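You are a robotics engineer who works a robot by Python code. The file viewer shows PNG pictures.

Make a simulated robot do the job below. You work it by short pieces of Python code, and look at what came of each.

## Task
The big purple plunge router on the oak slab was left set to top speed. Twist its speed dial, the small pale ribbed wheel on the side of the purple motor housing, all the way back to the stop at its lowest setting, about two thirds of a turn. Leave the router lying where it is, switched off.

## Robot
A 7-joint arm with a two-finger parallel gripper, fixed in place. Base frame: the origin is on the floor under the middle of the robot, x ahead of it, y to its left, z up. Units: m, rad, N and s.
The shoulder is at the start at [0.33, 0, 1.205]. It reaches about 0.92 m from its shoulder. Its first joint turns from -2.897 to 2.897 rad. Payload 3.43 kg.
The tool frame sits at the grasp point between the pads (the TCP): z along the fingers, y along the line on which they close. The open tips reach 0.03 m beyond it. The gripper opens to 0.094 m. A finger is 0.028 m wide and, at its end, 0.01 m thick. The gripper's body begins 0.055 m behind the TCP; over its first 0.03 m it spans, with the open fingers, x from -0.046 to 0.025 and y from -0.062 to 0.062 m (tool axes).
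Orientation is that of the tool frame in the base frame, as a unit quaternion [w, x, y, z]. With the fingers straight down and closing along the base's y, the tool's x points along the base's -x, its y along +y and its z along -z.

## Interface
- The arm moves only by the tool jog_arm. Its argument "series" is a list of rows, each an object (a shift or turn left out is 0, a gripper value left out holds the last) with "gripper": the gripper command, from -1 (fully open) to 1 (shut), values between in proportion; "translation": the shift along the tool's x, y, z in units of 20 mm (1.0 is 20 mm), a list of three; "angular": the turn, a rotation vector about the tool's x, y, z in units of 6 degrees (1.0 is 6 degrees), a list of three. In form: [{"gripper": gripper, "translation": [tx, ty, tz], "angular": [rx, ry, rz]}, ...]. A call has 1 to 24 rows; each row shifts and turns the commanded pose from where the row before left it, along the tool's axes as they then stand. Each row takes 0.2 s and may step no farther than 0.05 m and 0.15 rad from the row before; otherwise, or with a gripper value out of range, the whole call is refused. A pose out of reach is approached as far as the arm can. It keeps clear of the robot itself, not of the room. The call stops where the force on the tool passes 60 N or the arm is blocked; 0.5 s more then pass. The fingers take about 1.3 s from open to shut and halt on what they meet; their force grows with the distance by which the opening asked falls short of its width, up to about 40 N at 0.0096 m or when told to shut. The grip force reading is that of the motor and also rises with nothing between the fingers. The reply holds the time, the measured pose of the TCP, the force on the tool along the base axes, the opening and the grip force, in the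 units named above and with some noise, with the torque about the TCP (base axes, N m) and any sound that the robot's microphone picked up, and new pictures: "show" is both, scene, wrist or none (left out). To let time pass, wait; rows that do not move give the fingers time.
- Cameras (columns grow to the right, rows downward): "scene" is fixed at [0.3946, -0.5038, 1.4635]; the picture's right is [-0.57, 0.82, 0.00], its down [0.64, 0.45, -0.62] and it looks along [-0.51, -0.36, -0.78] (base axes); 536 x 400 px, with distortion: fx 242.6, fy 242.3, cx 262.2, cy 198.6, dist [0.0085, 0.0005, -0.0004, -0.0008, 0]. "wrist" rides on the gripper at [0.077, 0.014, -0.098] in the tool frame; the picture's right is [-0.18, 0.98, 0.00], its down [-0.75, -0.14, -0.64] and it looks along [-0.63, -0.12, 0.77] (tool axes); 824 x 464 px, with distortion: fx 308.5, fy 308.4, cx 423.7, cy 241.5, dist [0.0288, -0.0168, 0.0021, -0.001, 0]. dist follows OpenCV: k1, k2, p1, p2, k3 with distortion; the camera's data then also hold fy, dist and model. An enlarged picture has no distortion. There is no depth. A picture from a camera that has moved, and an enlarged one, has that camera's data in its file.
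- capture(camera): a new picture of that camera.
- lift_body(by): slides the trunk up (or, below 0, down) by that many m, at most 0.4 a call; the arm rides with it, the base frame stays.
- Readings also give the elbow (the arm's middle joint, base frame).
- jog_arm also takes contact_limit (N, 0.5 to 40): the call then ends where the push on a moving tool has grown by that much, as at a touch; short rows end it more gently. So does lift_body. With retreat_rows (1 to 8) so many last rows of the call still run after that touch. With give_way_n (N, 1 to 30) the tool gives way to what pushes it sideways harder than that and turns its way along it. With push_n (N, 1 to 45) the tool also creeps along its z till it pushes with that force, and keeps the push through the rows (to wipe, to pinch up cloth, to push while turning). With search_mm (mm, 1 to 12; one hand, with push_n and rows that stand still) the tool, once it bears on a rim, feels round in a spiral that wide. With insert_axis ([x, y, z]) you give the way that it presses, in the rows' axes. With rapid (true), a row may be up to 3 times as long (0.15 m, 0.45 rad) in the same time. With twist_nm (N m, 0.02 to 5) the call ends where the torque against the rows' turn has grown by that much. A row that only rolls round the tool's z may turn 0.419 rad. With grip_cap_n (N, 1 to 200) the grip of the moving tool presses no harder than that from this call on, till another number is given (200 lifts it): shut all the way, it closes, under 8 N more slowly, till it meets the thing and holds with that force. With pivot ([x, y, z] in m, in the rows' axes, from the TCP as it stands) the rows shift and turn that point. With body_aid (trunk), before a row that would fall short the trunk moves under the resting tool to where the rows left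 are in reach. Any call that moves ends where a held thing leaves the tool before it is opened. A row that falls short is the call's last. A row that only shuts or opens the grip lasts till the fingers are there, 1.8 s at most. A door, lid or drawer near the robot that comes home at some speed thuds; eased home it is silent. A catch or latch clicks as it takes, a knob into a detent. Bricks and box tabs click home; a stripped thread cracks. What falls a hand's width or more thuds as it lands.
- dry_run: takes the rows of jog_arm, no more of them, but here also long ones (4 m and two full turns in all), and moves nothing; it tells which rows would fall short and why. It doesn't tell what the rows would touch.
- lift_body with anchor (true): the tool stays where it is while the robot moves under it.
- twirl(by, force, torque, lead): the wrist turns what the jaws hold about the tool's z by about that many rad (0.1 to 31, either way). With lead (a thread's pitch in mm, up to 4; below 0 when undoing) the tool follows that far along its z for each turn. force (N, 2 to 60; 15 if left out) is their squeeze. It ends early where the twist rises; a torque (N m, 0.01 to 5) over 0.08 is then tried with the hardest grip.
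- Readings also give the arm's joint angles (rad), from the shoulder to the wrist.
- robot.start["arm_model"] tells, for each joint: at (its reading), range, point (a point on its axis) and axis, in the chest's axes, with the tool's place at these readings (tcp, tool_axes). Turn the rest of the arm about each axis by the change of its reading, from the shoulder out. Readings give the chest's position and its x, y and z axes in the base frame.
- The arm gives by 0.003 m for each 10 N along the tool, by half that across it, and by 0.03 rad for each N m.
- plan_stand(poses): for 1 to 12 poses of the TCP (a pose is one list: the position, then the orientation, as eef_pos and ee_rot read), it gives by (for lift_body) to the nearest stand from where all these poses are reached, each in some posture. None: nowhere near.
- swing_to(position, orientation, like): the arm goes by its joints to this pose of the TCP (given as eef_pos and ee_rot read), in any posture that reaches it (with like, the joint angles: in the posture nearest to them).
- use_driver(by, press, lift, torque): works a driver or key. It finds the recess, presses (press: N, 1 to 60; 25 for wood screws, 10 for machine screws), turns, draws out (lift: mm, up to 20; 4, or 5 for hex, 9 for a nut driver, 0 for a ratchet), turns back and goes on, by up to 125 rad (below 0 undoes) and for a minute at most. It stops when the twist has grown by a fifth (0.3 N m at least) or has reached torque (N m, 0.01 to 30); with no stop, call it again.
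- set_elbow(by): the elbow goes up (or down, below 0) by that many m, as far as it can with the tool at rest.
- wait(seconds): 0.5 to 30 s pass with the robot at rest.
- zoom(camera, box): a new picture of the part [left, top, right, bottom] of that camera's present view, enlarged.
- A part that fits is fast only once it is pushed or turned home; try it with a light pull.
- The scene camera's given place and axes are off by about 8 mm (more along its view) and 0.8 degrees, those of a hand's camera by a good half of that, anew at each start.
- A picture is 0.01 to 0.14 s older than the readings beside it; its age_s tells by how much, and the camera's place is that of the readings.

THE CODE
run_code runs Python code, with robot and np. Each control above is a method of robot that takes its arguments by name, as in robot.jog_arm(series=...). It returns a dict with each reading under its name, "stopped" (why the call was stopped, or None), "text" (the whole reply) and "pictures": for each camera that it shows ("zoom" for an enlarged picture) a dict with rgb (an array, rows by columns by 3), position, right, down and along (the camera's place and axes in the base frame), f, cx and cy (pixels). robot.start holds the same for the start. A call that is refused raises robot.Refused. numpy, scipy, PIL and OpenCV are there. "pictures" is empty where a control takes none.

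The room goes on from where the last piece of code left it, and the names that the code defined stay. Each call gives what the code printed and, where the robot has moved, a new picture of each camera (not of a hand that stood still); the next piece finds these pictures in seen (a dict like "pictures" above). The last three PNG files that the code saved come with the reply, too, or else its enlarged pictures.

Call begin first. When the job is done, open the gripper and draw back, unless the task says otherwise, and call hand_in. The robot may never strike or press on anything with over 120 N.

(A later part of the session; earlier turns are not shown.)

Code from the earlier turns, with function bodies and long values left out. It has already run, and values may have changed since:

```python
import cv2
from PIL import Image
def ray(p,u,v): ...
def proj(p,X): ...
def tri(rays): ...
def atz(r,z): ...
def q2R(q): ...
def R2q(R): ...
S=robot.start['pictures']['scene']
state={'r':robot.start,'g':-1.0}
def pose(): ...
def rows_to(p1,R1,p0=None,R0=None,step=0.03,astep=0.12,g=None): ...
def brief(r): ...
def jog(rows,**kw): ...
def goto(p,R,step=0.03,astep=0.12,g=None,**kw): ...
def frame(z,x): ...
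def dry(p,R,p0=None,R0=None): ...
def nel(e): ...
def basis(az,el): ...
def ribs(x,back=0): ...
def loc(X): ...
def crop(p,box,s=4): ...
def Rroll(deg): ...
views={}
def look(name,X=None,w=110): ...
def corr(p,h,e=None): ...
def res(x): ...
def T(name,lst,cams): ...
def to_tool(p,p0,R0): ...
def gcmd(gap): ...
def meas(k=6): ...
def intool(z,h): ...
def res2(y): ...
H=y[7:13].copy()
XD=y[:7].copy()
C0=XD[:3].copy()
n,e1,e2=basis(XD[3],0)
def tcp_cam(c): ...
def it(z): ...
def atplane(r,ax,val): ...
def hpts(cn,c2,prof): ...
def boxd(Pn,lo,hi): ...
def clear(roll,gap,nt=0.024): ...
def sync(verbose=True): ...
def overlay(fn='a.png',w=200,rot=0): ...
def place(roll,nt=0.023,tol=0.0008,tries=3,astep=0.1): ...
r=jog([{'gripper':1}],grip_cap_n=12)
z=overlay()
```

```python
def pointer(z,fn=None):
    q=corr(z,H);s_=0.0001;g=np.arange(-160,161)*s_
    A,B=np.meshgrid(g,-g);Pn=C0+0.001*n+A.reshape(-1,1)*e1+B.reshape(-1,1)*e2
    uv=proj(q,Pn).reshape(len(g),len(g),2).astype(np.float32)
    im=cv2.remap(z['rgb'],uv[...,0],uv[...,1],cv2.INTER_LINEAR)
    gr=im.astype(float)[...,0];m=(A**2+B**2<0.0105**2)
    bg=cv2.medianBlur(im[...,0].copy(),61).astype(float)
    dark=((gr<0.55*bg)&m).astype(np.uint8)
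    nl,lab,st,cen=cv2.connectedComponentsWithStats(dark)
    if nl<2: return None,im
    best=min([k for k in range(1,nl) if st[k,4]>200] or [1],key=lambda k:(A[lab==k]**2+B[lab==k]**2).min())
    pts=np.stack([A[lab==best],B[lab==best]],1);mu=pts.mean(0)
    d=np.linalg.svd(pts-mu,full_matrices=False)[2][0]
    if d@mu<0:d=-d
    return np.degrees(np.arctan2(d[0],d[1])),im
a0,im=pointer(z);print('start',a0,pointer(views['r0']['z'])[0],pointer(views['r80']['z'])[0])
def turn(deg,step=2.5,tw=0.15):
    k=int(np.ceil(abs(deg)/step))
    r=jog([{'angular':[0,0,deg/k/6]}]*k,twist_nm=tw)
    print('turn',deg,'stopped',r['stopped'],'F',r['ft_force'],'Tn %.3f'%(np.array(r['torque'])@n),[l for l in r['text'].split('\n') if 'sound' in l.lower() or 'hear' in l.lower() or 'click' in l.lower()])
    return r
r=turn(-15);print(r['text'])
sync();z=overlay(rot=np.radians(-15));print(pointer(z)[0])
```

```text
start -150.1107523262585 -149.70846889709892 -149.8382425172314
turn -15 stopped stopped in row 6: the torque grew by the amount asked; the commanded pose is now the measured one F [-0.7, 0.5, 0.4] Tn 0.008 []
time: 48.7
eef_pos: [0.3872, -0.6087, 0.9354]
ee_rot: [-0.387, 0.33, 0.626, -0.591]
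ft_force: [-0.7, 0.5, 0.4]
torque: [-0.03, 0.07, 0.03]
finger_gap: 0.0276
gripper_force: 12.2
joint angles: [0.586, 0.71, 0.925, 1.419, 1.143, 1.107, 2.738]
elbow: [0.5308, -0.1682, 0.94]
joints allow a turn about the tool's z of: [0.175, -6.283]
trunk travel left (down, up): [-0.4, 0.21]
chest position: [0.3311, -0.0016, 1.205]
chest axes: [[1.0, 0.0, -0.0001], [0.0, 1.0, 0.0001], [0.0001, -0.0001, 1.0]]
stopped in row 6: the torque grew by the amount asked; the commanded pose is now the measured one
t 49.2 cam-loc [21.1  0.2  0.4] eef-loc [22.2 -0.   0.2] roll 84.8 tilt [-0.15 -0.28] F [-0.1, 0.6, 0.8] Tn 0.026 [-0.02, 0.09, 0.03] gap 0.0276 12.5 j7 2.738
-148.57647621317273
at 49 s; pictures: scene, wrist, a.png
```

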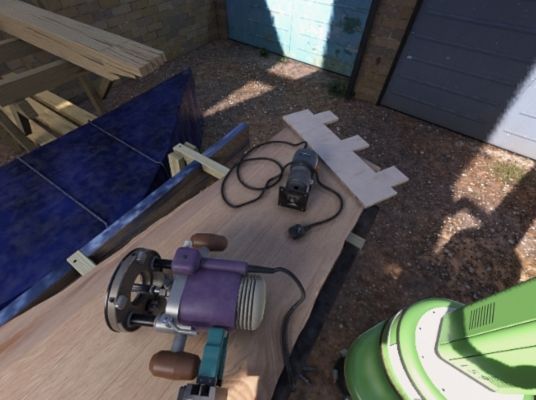

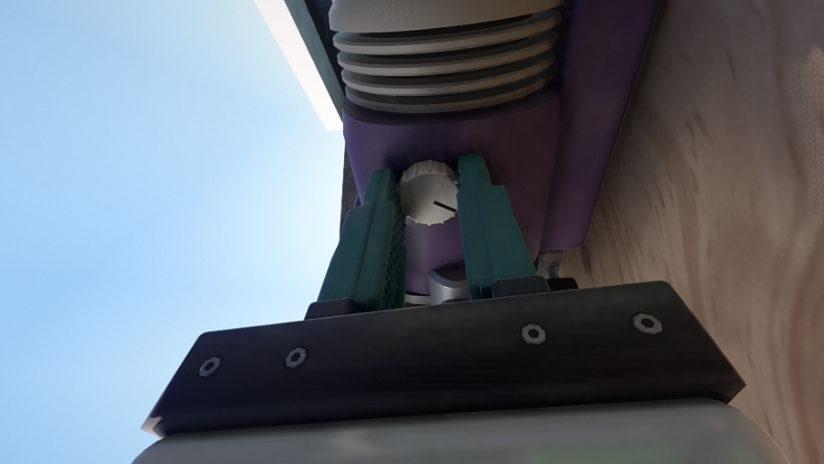

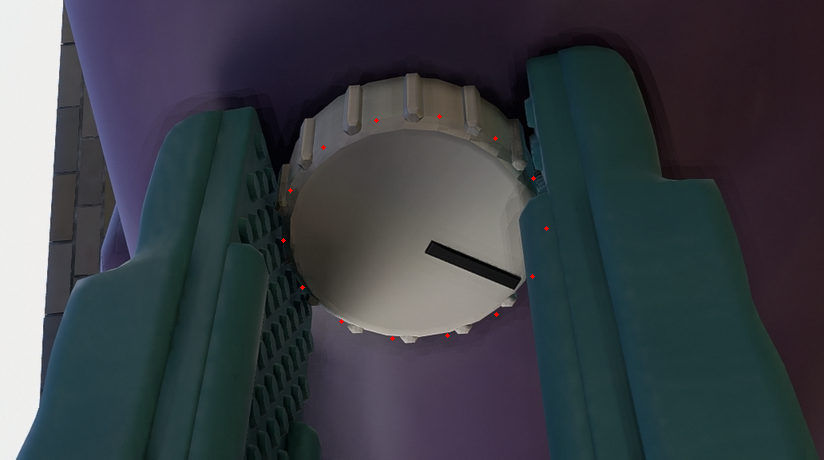

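```python
def release():
    r=jog([{'gripper':gcmd(0.037)}]);r=jog([{'gripper':gcmd(0.037)}]*2);return r
def grip(cap=12):
    r=jog([{'gripper':1}],grip_cap_n=cap);r=jog([{'gripper':1}]*3);return r
release();sync()
place(55,tol=0.0012,tries=2)
z=overlay('b.png');print(pointer(z)[0])
grip();sync()
r=turn(15)
sync();z=overlay(rot=np.radians(15));print(pointer(z)[0])
```

```text
t 51.2 cam-loc [21.2 -0.   0.1] eef-loc [22.3 -0.2 -0.1] roll 84.8 tilt [-0.15 -0.27] F [-0.6, 0.5, -0.6] Tn -0.063 [-0.05, -0.04, -0.07] gap 0.0366 0.1 j7 2.74
t 53.4 cam-loc [23.6 -0.3 -0.5] eef-loc [23.6 -0.5  1. ] roll 55.0 tilt [-0.08 -0.19] F [0.5, -0.5, -0.5] Tn 0.027 [0.02, 0.02, 0.01] gap 0.0366 0.1 j7 2.239
-148.50474665355958
t 56.3 cam-loc [23.5 -0.   0.8] eef-loc [23.5 -1.4 -0. ] roll 54.8 tilt [-0.11 -0.37] F [-0.9, 2.0, -2.2] Tn 0.009 [0.06, -0.09, 0.04] gap 0.0279 12.1 j7 2.238
turn 15 stopped None F [0.0, 1.5, -1.1] Tn 0.027 []
t 58.5 cam-loc [24.1 -1.9 -0.1] eef-loc [23.4 -1.4  0.2] roll 69.9 tilt [ 0.1  -0.47] F [1.1, 1.3, -2.0] Tn -0.018 [0.09, -0.2, -0.01] gap 0.0279 11.5 j7 2.491
-134.6809000734562
at 58 s; pictures: scene, wrist, b.png, a.png
```

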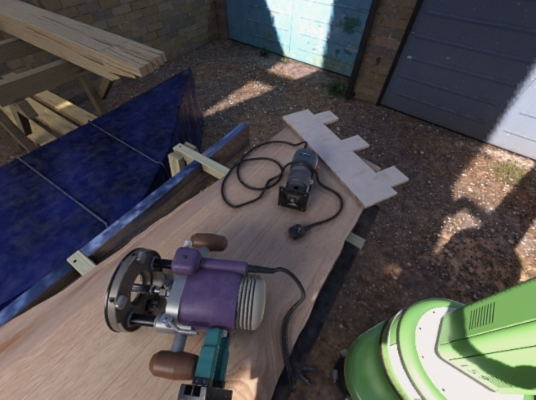

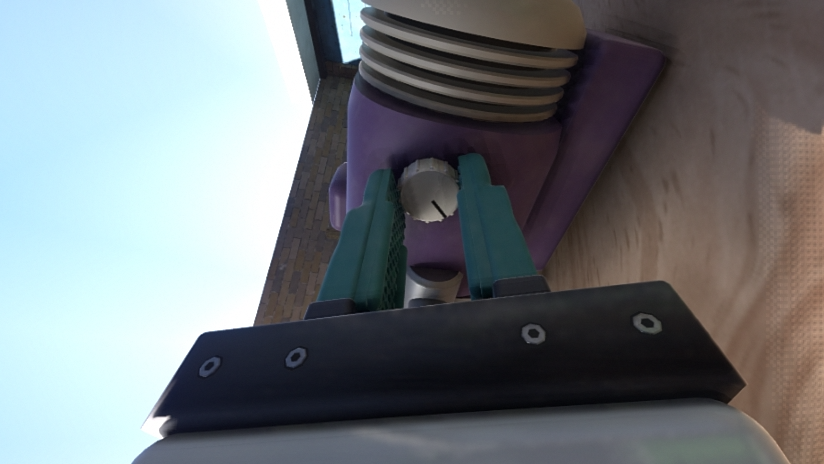

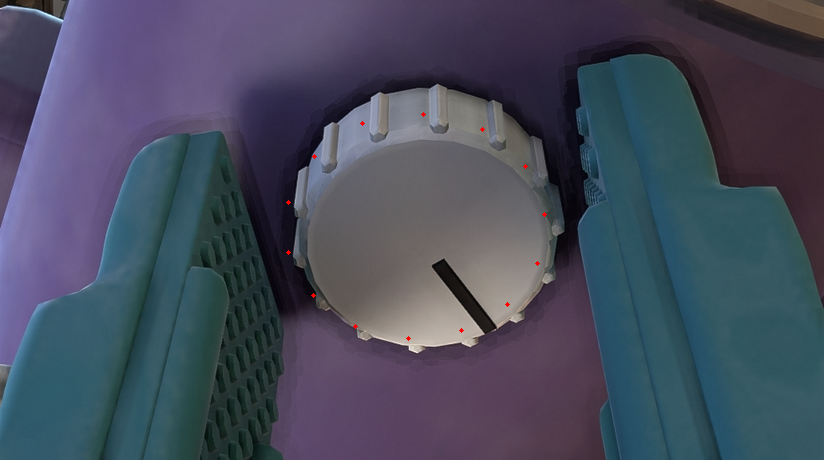

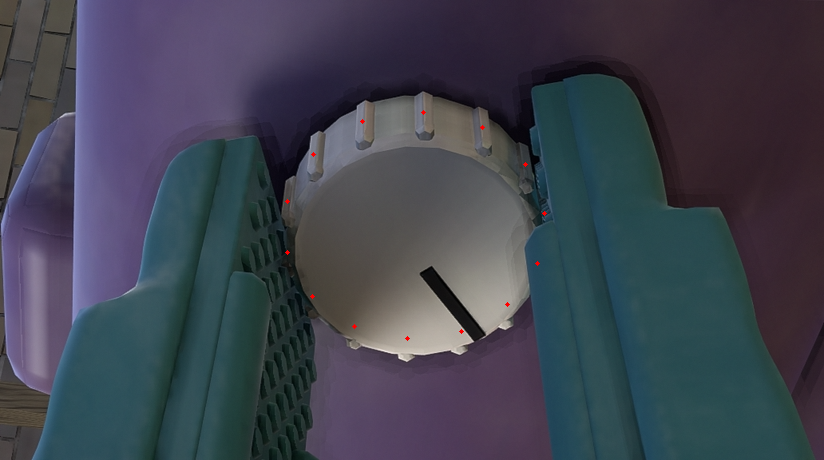

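```python
import glob
print(sorted(glob.glob('*zoom*'))[:3])
z_start=np.array(Image.open('002_zoom.png').convert('RGB'))
def shiftcheck(fn='c.png'):
    zn=robot.zoom(camera='scene',box=[90,220,290,390])['pictures']['zoom']['rgb']
    A=cv2.cvtColor(z_start,cv2.COLOR_RGB2GRAY).astype(np.float32);B=cv2.cvtColor(zn,cv2.COLOR_RGB2GRAY).astype(np.float32)
    for nm,(l,t,r_,b) in dict(base=(70,150,130,230),switch=(220,45,300,120),cap=(370,100,450,160),farhandle=(280,25,360,80),screw=(190,205,235,250),plug=(490,5,530,50)).items():
        M=np.array([[1,0,l],[0,1,t]],np.float32)
        try:
            cc,M=cv2.findTransformECC(A[t:b,l:r_],B,M,cv2.MOTION_TRANSLATION,(3,100,1e-5),None,3)
            print(nm,round(cc,3),(M[:,2]-[l,t]).round(2),end=' | ')
        except Exception as e: print(nm,'fail',end=' | ')
    print()
    Image.fromarray(np.hstack([z_start,zn])).save(fn)
shiftcheck()
```

```text
[]
Traceback (most recent call last):
  File "code27", line 3, in <module>
    z_start=np.array(Image.open('002_zoom.png').convert('RGB'))
                     ~~~~~~~~~~^^^^^^^^^^^^^^^^
FileNotFoundError: [Errno 2] No such file or directory: '002_zoom.png'
at 58 s; pictures: none, as the robot has not moved
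```

```python
def shiftcheck(fn='c.png'):
    now=robot.capture(camera='scene')['pictures']['scene']
    box=(90,220,290,390);a=crop(S,box,3);b_=crop(now,box,3)
    A=cv2.cvtColor(a,cv2.COLOR_RGB2GRAY).astype(np.float32);B=cv2.cvtColor(b_,cv2.COLOR_RGB2GRAY).astype(np.float32)
    for nm,(l,t,r_,b) in dict(base=(35,150,130,340),switch=(235,70,340,170),cap=(420,140,540,230),farhandle=(295,30,420,100),screw=(130,260,240,330)).items():
        M=np.array([[1,0,l],[0,1,t]],np.float32)
        try:
            cc,M=cv2.findTransformECC(A[t:b,l:r_],B,M,cv2.MOTION_TRANSLATION,(3,100,1e-5),None,3)
            print(nm,round(cc,3),((M[:,2]-[l,t])/3*2.1).round(1),'mm',end=' | ')
        except Exception as e: print(nm,'fail',end=' | ')
    print()
    Image.fromarray(np.hstack([a,b_])).save(fn)
shiftcheck()
```

```text
base 0.999 [-0. -0.] mm | switch 0.999 [-0. -0.] mm | cap 0.996 [0. 0.] mm | farhandle 0.999 [-0. -0.] mm | screw 1.0 [-0. -0.] mm |
at 58 s; pictures: c.png
```

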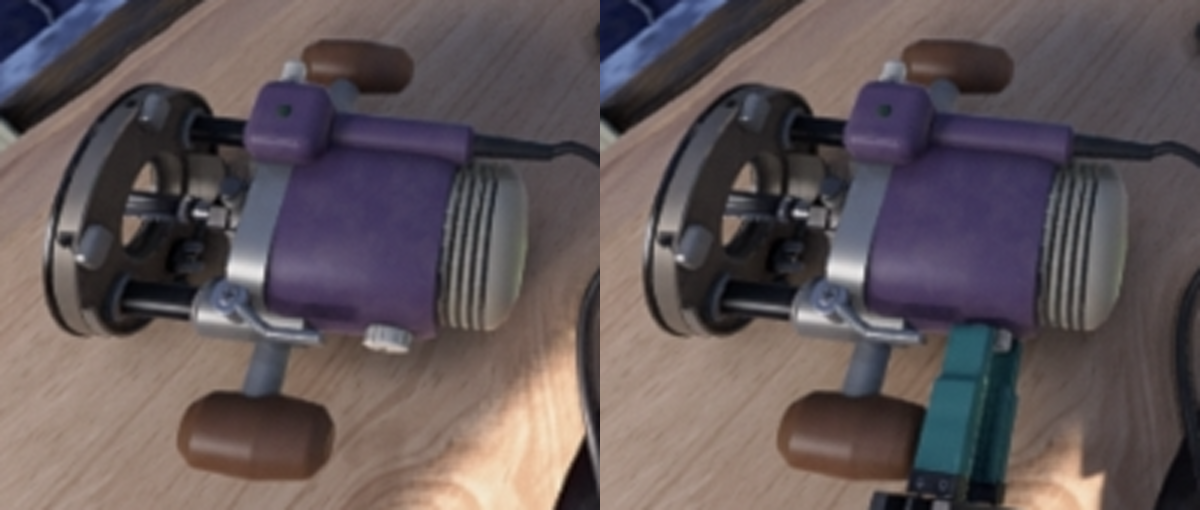

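```python
r=turn(24,step=3);sync();z=overlay('a.png');print('pointer',pointer(z)[0])
def back(to=54):
    release()
    d=to-state['roll'];k=int(np.ceil(abs(d)/7))
    r=jog([{'angular':[0,0,d/k/6]}]*k,contact_limit=5)
    if r['stopped']: print('STOP',r['stopped'])
    sync();return r
r=back()
z=overlay('b.png');print('pointer',pointer(z)[0])
if not r['stopped']:
    grip();sync()
    r=turn(40,step=3);sync();z=overlay('c.png');print('pointer',pointer(z)[0])
```

```text
turn 24 stopped None F [-0.5, 2.3, -0.2] Tn 0.041 []
t 60.8 cam-loc [24.2 -0.2 -1.2] eef-loc [23.5 -1.5  0.4] roll 93.6 tilt [ 0.17 -0.35] F [0.0, 0.3, -0.4] Tn -0.026 [0.02, -0.09, -0.01] gap 0.0279 11.7 j7 2.894
pointer -110.46872780620247
t 65.0 cam-loc [23.7 -0.7 -0.7] eef-loc [25.4 -0.6  1.2] roll 54.6 tilt [ 0.03 -0.13] F [1.1, -0.1, 0.4] Tn -0.006 [0.01, -0.03, -0.01] gap 0.0368 0.0 j7 2.238
pointer -110.3563327878407
t 68.2 cam-loc [24.5  0.7  0.8] eef-loc [25.  -0.3  0.2] roll 54.4 tilt [ 0.1  -0.34] F [-1.0, 1.4, -4.3] Tn -0.041 [0.03, -0.14, -0.04] gap 0.0277 11.1 j7 2.232
turn 40 stopped None F [-1.0, 1.1, -2.8] Tn 0.016 []
t 71.9 cam-loc [22.7  0.  -0.6] eef-loc [24.9  0.4  0.3] roll 94.2 tilt [ 0.16 -0.57] F [-0.8, 0.6, -2.3] Tn 0.025 [0.1, -0.13, -0.01] gap 0.0274 10.3 j7 2.896
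pointer -74.03276950803809
at 72 s; pictures: scene, wrist, a.png, b.png, c.png
```

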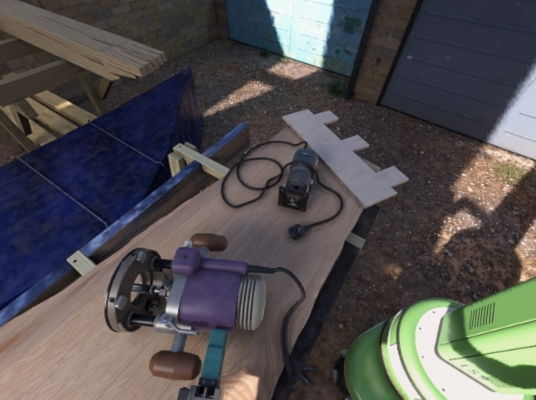

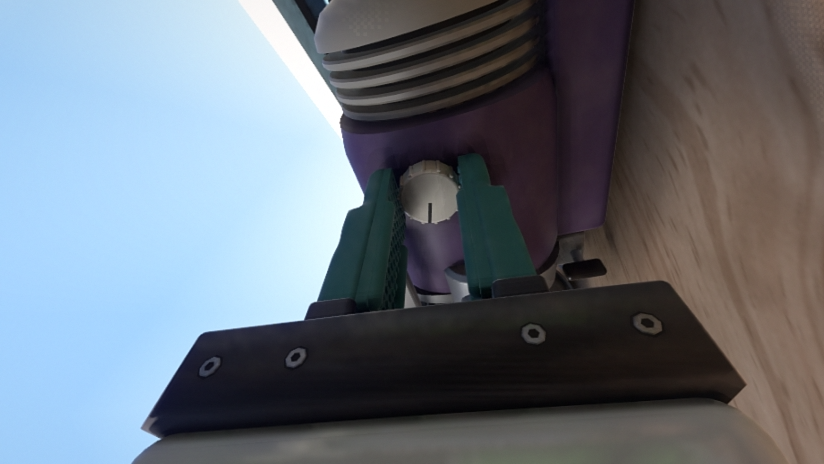

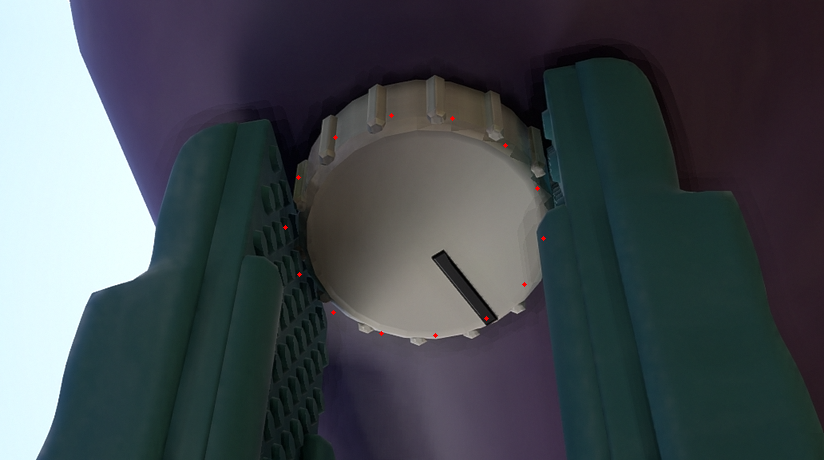

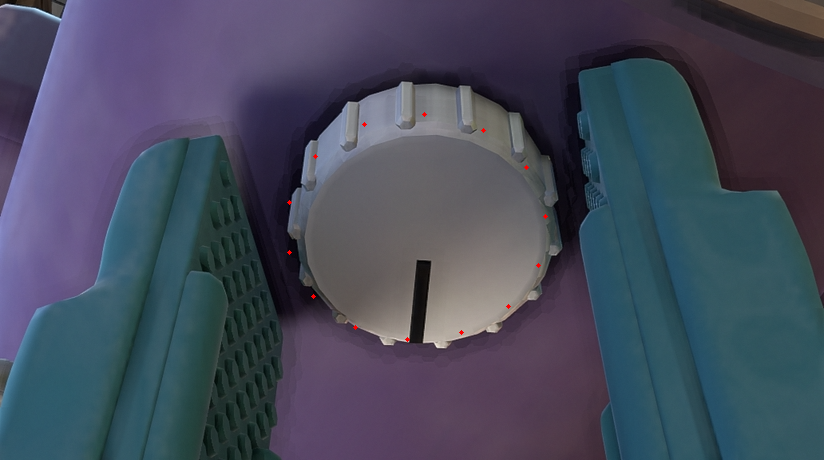

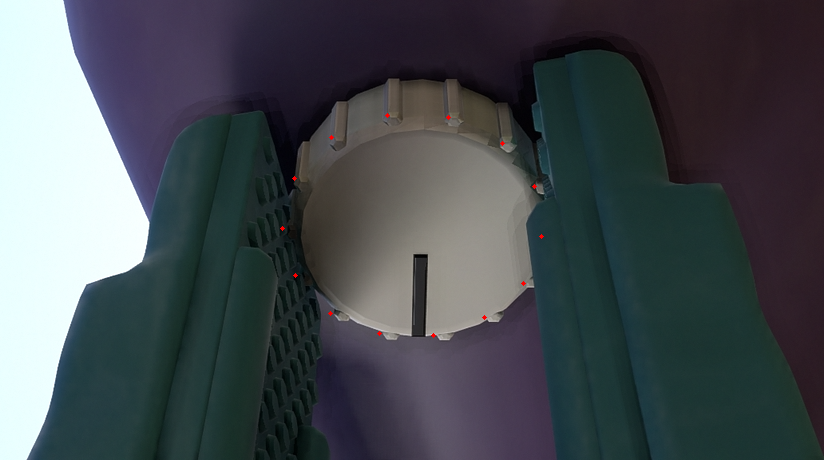

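```python
def nudge(dw):
    p,R=pose();return jog([{'translation':(R.T@np.array(dw)/0.02).tolist()}])
for i in range(3):
    r=back()
    if r['stopped']: break
    if i==0: nudge(-0.0005*e2)
    grip();sync()
    r=turn(94-state['roll'],step=3);sync();z=overlay('abc'[i]+'.png');print('pointer',pointer(z)[0])
    if r['stopped']: break
```

```text
t 76.0 cam-loc [24.6  0.4 -0.2] eef-loc [24.4 -0.6  0.5] roll 53.9 tilt [-0.26 -0.2 ] F [-0.5, 0.5, 0.1] Tn 0.035 [0.04, 0.0, -0.02] gap 0.0373 0.1 j7 2.22
t 79.0 cam-loc [23.9 -0.5 -0.6] eef-loc [23.  -1.2 -0.4] roll 54.2 tilt [-0.26 -0.18] F [0.2, 1.9, -0.8] Tn 0.012 [0.03, -0.03, -0.01] gap 0.0277 9.1 j7 2.227
turn 39.837587907099575 stopped None F [-0.3, 0.7, 1.9] Tn 0.034 []
t 82.6 cam-loc [23.9 -0.2  1.1] eef-loc [23.1 -1.2 -0.1] roll 94.0 tilt [-0.22 -0.11] F [0.3, 1.6, 1.3] Tn 0.014 [0.01, 0.01, -0.01] gap 0.0277 9.3 j7 2.896
pointer -33.692382253548075
t 85.9 cam-loc [22.5  0.3 -0.4] eef-loc [22.1  0.6 -0.4] roll 54.1 tilt [-0.15 -0.07] F [0.1, -0.4, 0.1] Tn -0.014 [-0.01, -0.01, -0.02] gap 0.0365 0.0 j7 2.227
t 88.5 cam-loc [22.7 -0.2  0.2] eef-loc [23.1  0.   0.5] roll 54.1 tilt [-0.15  0.01] F [-0.4, 0.2, 1.2] Tn 0.014 [0.01, 0.01, -0.04] gap 0.0279 11.6 j7 2.227
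turn 39.935241043430054 stopped None F [-0.9, 0.5, 1.7] Tn 0.023 []
t 92.2 cam-loc [23.   0.2  0. ] eef-loc [23.1  0.   0.2] roll 93.8 tilt [-0.04  0.03] F [-0.9, 0.2, 1.9] Tn -0.021 [-0.03, 0.01, -0.02] gap 0.0278 11.7 j7 2.894
pointer 5.876380072505675
t 95.7 cam-loc [23.9  0.8  0.4] eef-loc [22.6 -1.1 -0.3] roll 54.2 tilt [ 0.1  -0.14] F [0.0, -0.1, -0.3] Tn 0.009 [0.01, 0.0, 0.0] gap 0.0367 0.1 j7 2.231
t 98.3 cam-loc [24.1  0.8  0.9] eef-loc [23.  -1.3 -0.9] roll 54.2 tilt [ 0.07 -0.05] F [-1.0, 0.7, 2.2] Tn 0.014 [0.0, 0.03, -0.04] gap 0.0276 11.3 j7 2.231
turn 39.83333484600606 stopped None F [2.6, 1.9, 2.2] Tn -0.010 []
t 101.9 cam-loc [24.  -1.2  0.1] eef-loc [22.9 -1.4 -0.8] roll 94.0 tilt [-0.11 -0.07] F [2.2, 1.4, 1.6] Tn 0.014 [0.0, 0.03, -0.04] gap 0.0276 10.3 j7 2.897
pointer 45.15923633800708
at 102 s; pictures: scene, wrist, a.png, b.png, c.png
```

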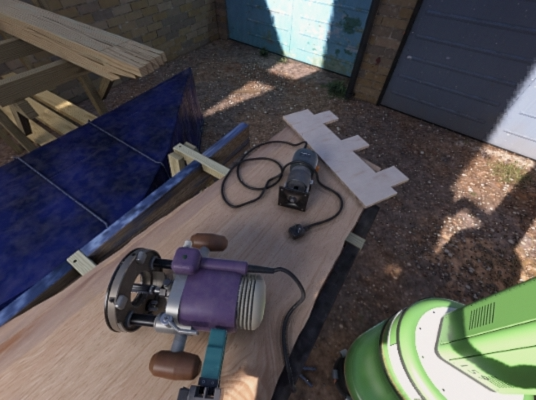

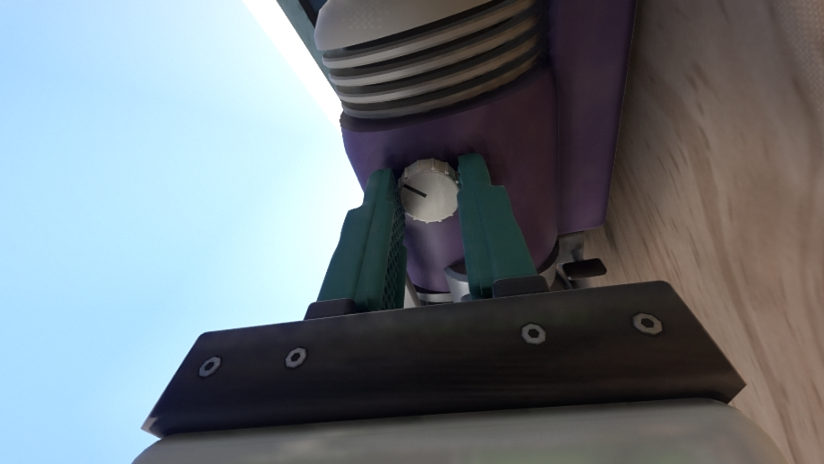

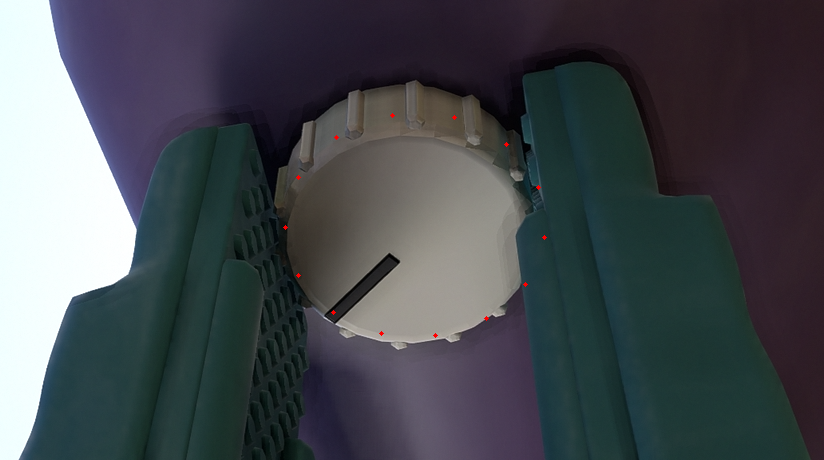

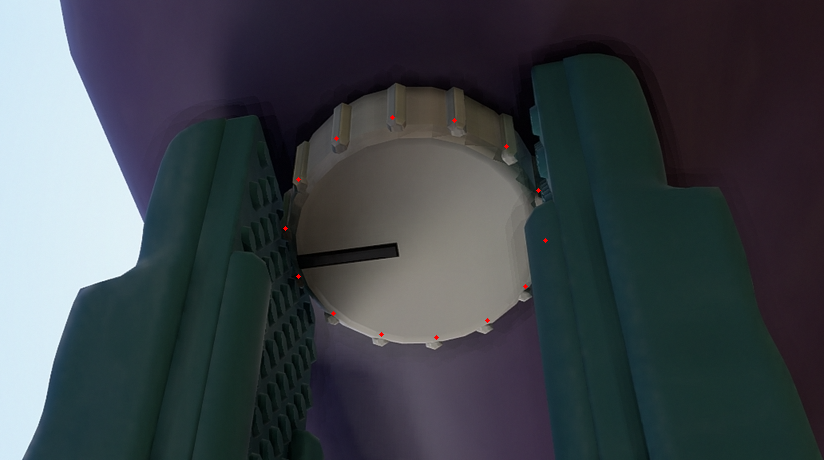

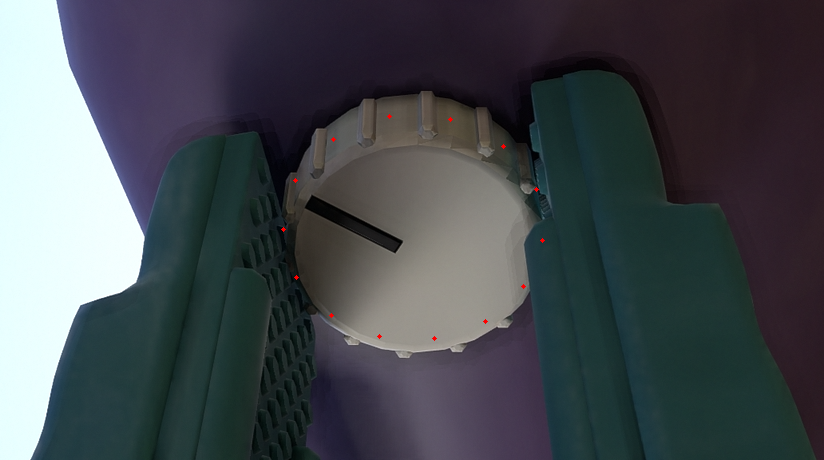

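```python
for i in range(2):
    r=back()
    if r['stopped']: break
    grip();sync()
    r=turn(94-state['roll'],step=1.7,tw=0.12);sync();z=overlay('abc'[i]+'.png');print('pointer',pointer(z)[0])
    if r['stopped']: break
```

```text
t 106.0 cam-loc [24.1 -0.6 -0.3] eef-loc [23.9 -1.2 -0.8] roll 54.2 tilt [-0.13  0.03] F [0.5, 0.3, 0.2] Tn -0.018 [-0.02, 0.0, -0.03] gap 0.0365 0.0 j7 2.232
t 108.3 cam-loc [24.3 -0.3 -0.4] eef-loc [24.1 -1.1 -0.9] roll 54.1 tilt [-0.13  0.09] F [0.4, -1.4, 0.7] Tn -0.002 [-0.03, 0.05, -0.01] gap 0.0278 10.6 j7 2.232
turn 39.87421809552061 stopped None F [-1.0, 0.5, 0.0] Tn -0.001 []
t 113.9 cam-loc [25.   0.2 -0.2] eef-loc [24.  -1.1 -0.5] roll 93.7 tilt [ 0.07 -0.07] F [-1.0, 0.5, 1.5] Tn -0.016 [-0.04, 0.04, 0.02] gap 0.0276 10.4 j7 2.896
pointer 82.57670619746128
t 117.8 cam-loc [23.7  0.2 -0.7] eef-loc [24.  -0.5  2. ] roll 54.3 tilt [ 0.11 -0.18] F [-0.2, 0.7, -0.5] Tn -0.031 [-0.03, -0.01, 0.01] gap 0.0373 0.1 j7 2.231
t 120.3 cam-loc [24.  -0.1 -1.1] eef-loc [24.6 -0.7 -0.6] roll 54.3 tilt [ 0.12 -0.18] F [0.7, 0.3, 0.1] Tn -0.025 [-0.04, 0.02, -0.03] gap 0.0277 9.3 j7 2.232
turn 39.74968070916998 stopped stopped in row 7: the torque grew by the amount asked; the commanded pose is now the measured one F [0.0, 0.4, 2.6] Tn -0.017 []
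t 122.6 cam-loc [23.8 -0.   0.8] eef-loc [24.7 -0.2 -0.3] roll 62.8 tilt [-0.09 -0.2 ] F [-0.2, 0.6, 2.2] Tn -0.036 [-0.03, -0.02, 0.0] gap 0.0279 9.8 j7 2.367
pointer 89.37789539706826
at 123 s; pictures: scene, wrist, a.png, b.png
```

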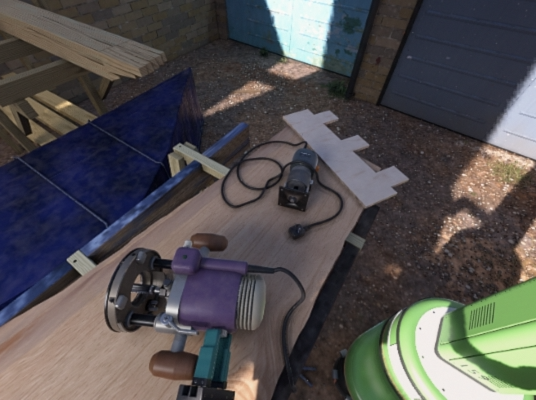

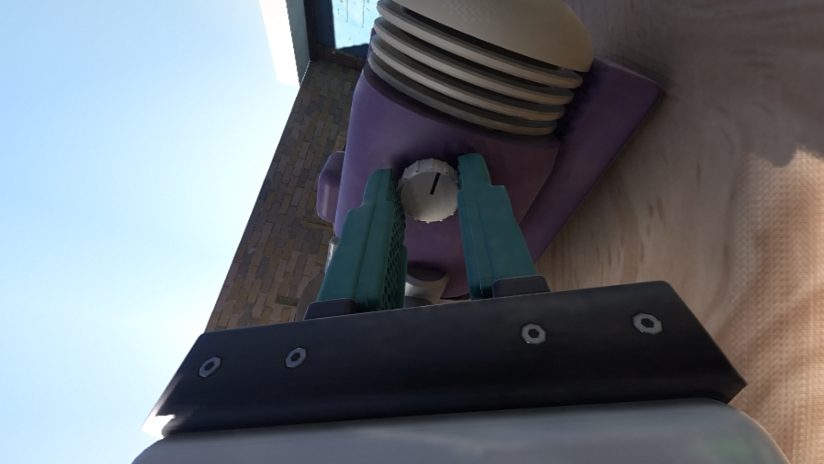

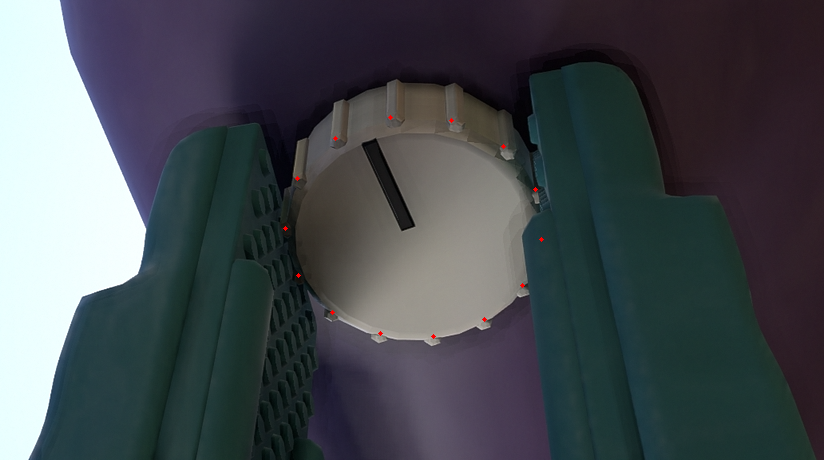

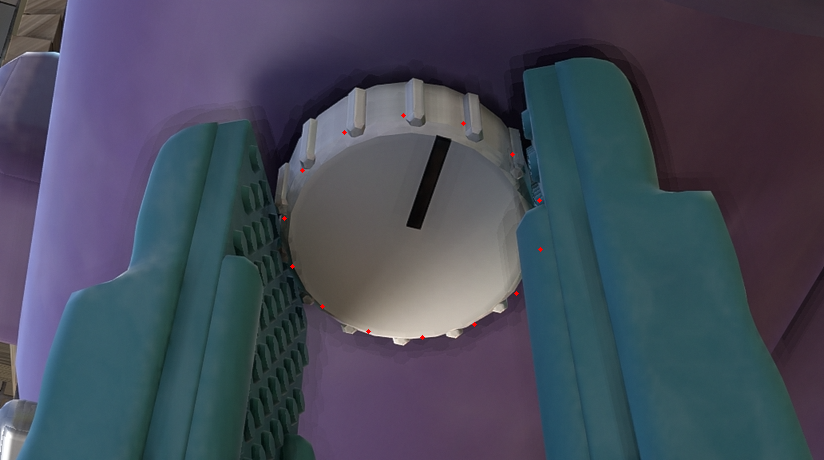

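```python
r=turn(6,step=0.75,tw=0.12);sync();z=overlay('a.png');print('pointer',pointer(z)[0])
```

```text
turn 6 stopped stopped in row 4: the torque grew by the amount asked; the commanded pose is now the measured one F [0.6, -0.3, 1.5] Tn 0.017 []
t 124.2 cam-loc [24.4  0.4  0.9] eef-loc [24.7 -0.4 -0.4] roll 64.2 tilt [-0.06 -0.13] F [0.0, -1.1, 0.9] Tn -0.018 [-0.02, 0.0, 0.01] gap 0.0279 9.2 j7 2.393
pointer 89.95724546723022
at 124 s; pictures: scene, wrist, a.png
```

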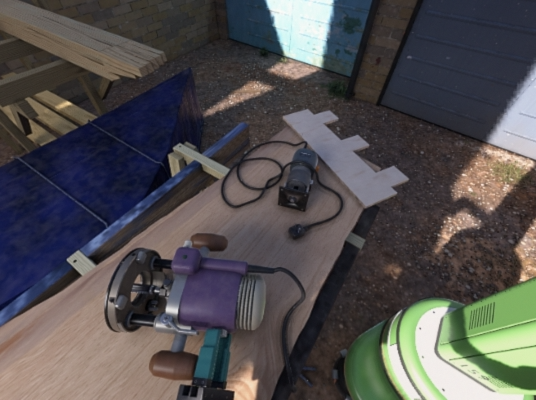

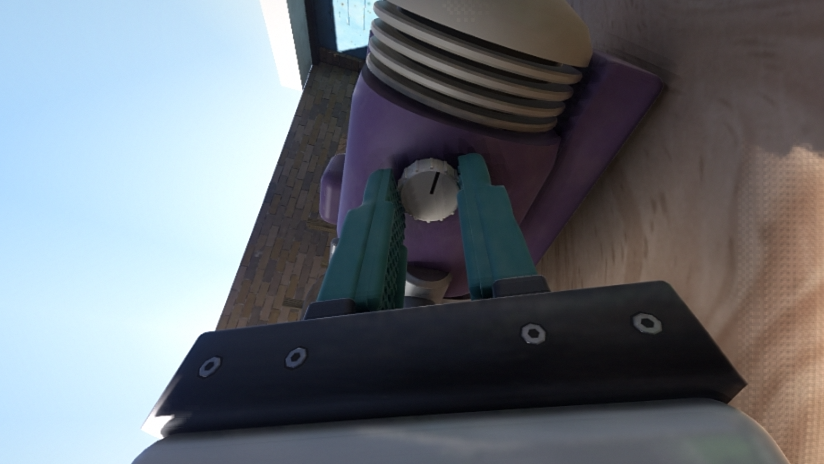

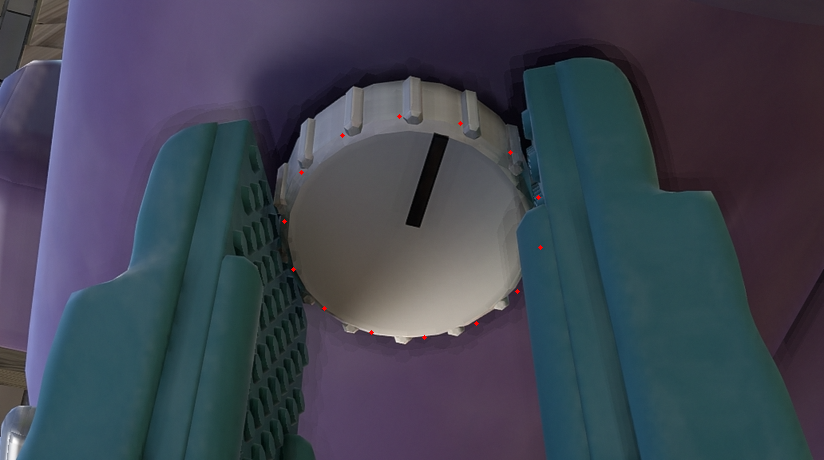

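```python
release();sync()
r=jog([{'translation':[0,0,-0.25]}]*23,contact_limit=5);print(r['stopped']);sync()
if not r['stopped']:
    jog([{'gripper':-1}],grip_cap_n=200)
    goto(C0+0.17*n+0.04*e2,Rroll(20));sync()
    z=overlay('a.png',w=130,rot=np.radians(240));print('pointer',pointer(z)[0])
    shiftcheck('b.png')
```

```text
t 125.9 cam-loc [24.5  0.3  0.5] eef-loc [24.8 -0.6 -0.7] roll 64.2 tilt [-0.06 -0.12] F [0.9, -0.4, 0.7] Tn 0.018 [0.01, 0.02, 0.03] gap 0.0369 0.1 j7 2.395
None
t 131.7 cam-loc [140.6  -0.1   1.4] eef-loc [139.6   0.2   1.2] roll 64.1 tilt [-0.09 -0.13] F [-0.4, 0.3, -0.5] Tn -0.026 [-0.03, 0.0, -0.01] gap 0.0369 0.0 j7 2.421
{'stopped': None, 'time': 134.9, 'eef_pos': [0.5155, -0.5376, 0.9748], 'ee_rot': [-0.645, -0.055, 0.704, -0.291], 'ft_force': [0.4, -0.4, -0.1], 'torque': [0.01, 0.0, -0.01], 'finger_gap': 0.094, 'gripper_force': 0.0, 'joint angles': [0.274, 0.834, 1.04, 1.44, 0.93, 1.274, 1.614], 'elbow': [0.5989, -0.1096, 0.9698]}
t 135.4 cam-loc [168.5   1.8  39.9] eef-loc [168.6   0.3  39.6] roll 19.8 tilt [0.04 0.12] F [-0.3, 0.2, -1.0] Tn -0.006 [0.01, -0.03, -0.02] gap 0.094 0.0 j7 1.616
pointer 89.78272371804816
base 0.999 [-0. -0.] mm | switch 0.999 [-0.  0.] mm | cap 0.996 [-0.  0.] mm | farhandle 0.999 [-0.1 -0.1] mm | screw 0.999 [-0. -0.] mm |
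at 135 s; pictures: scene, wrist, a.png, b.png
```

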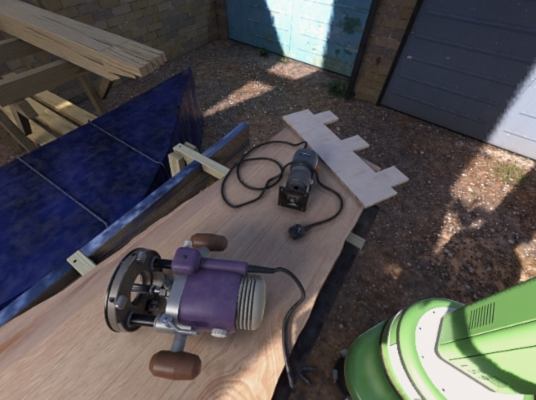

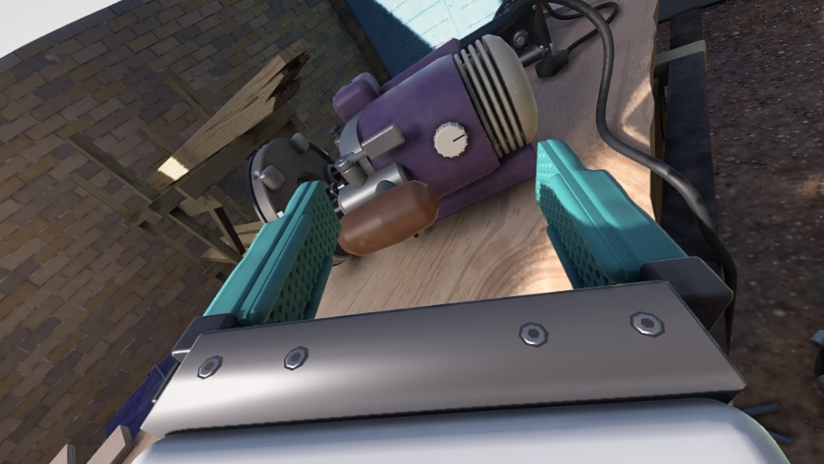

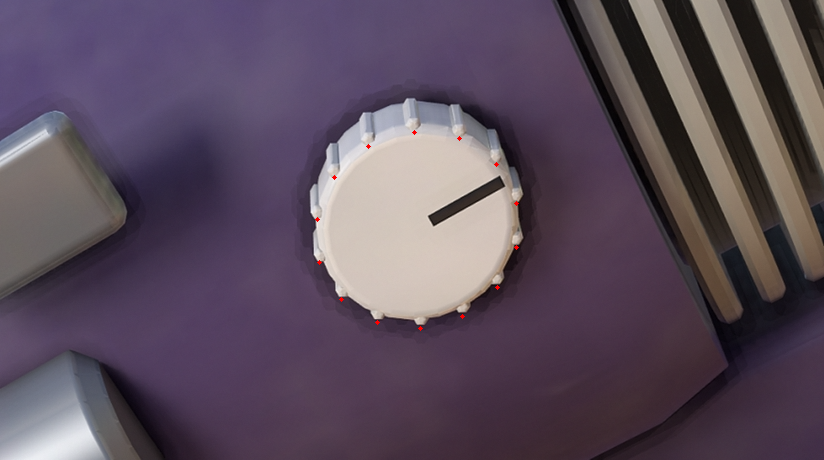

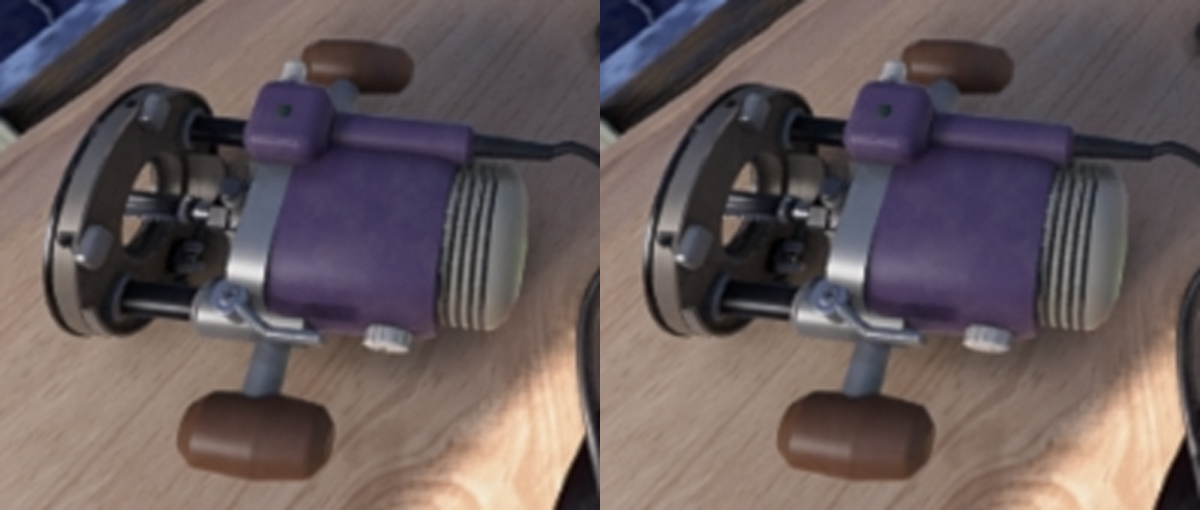

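Request:
hand_in()

```text
Handed in.
```

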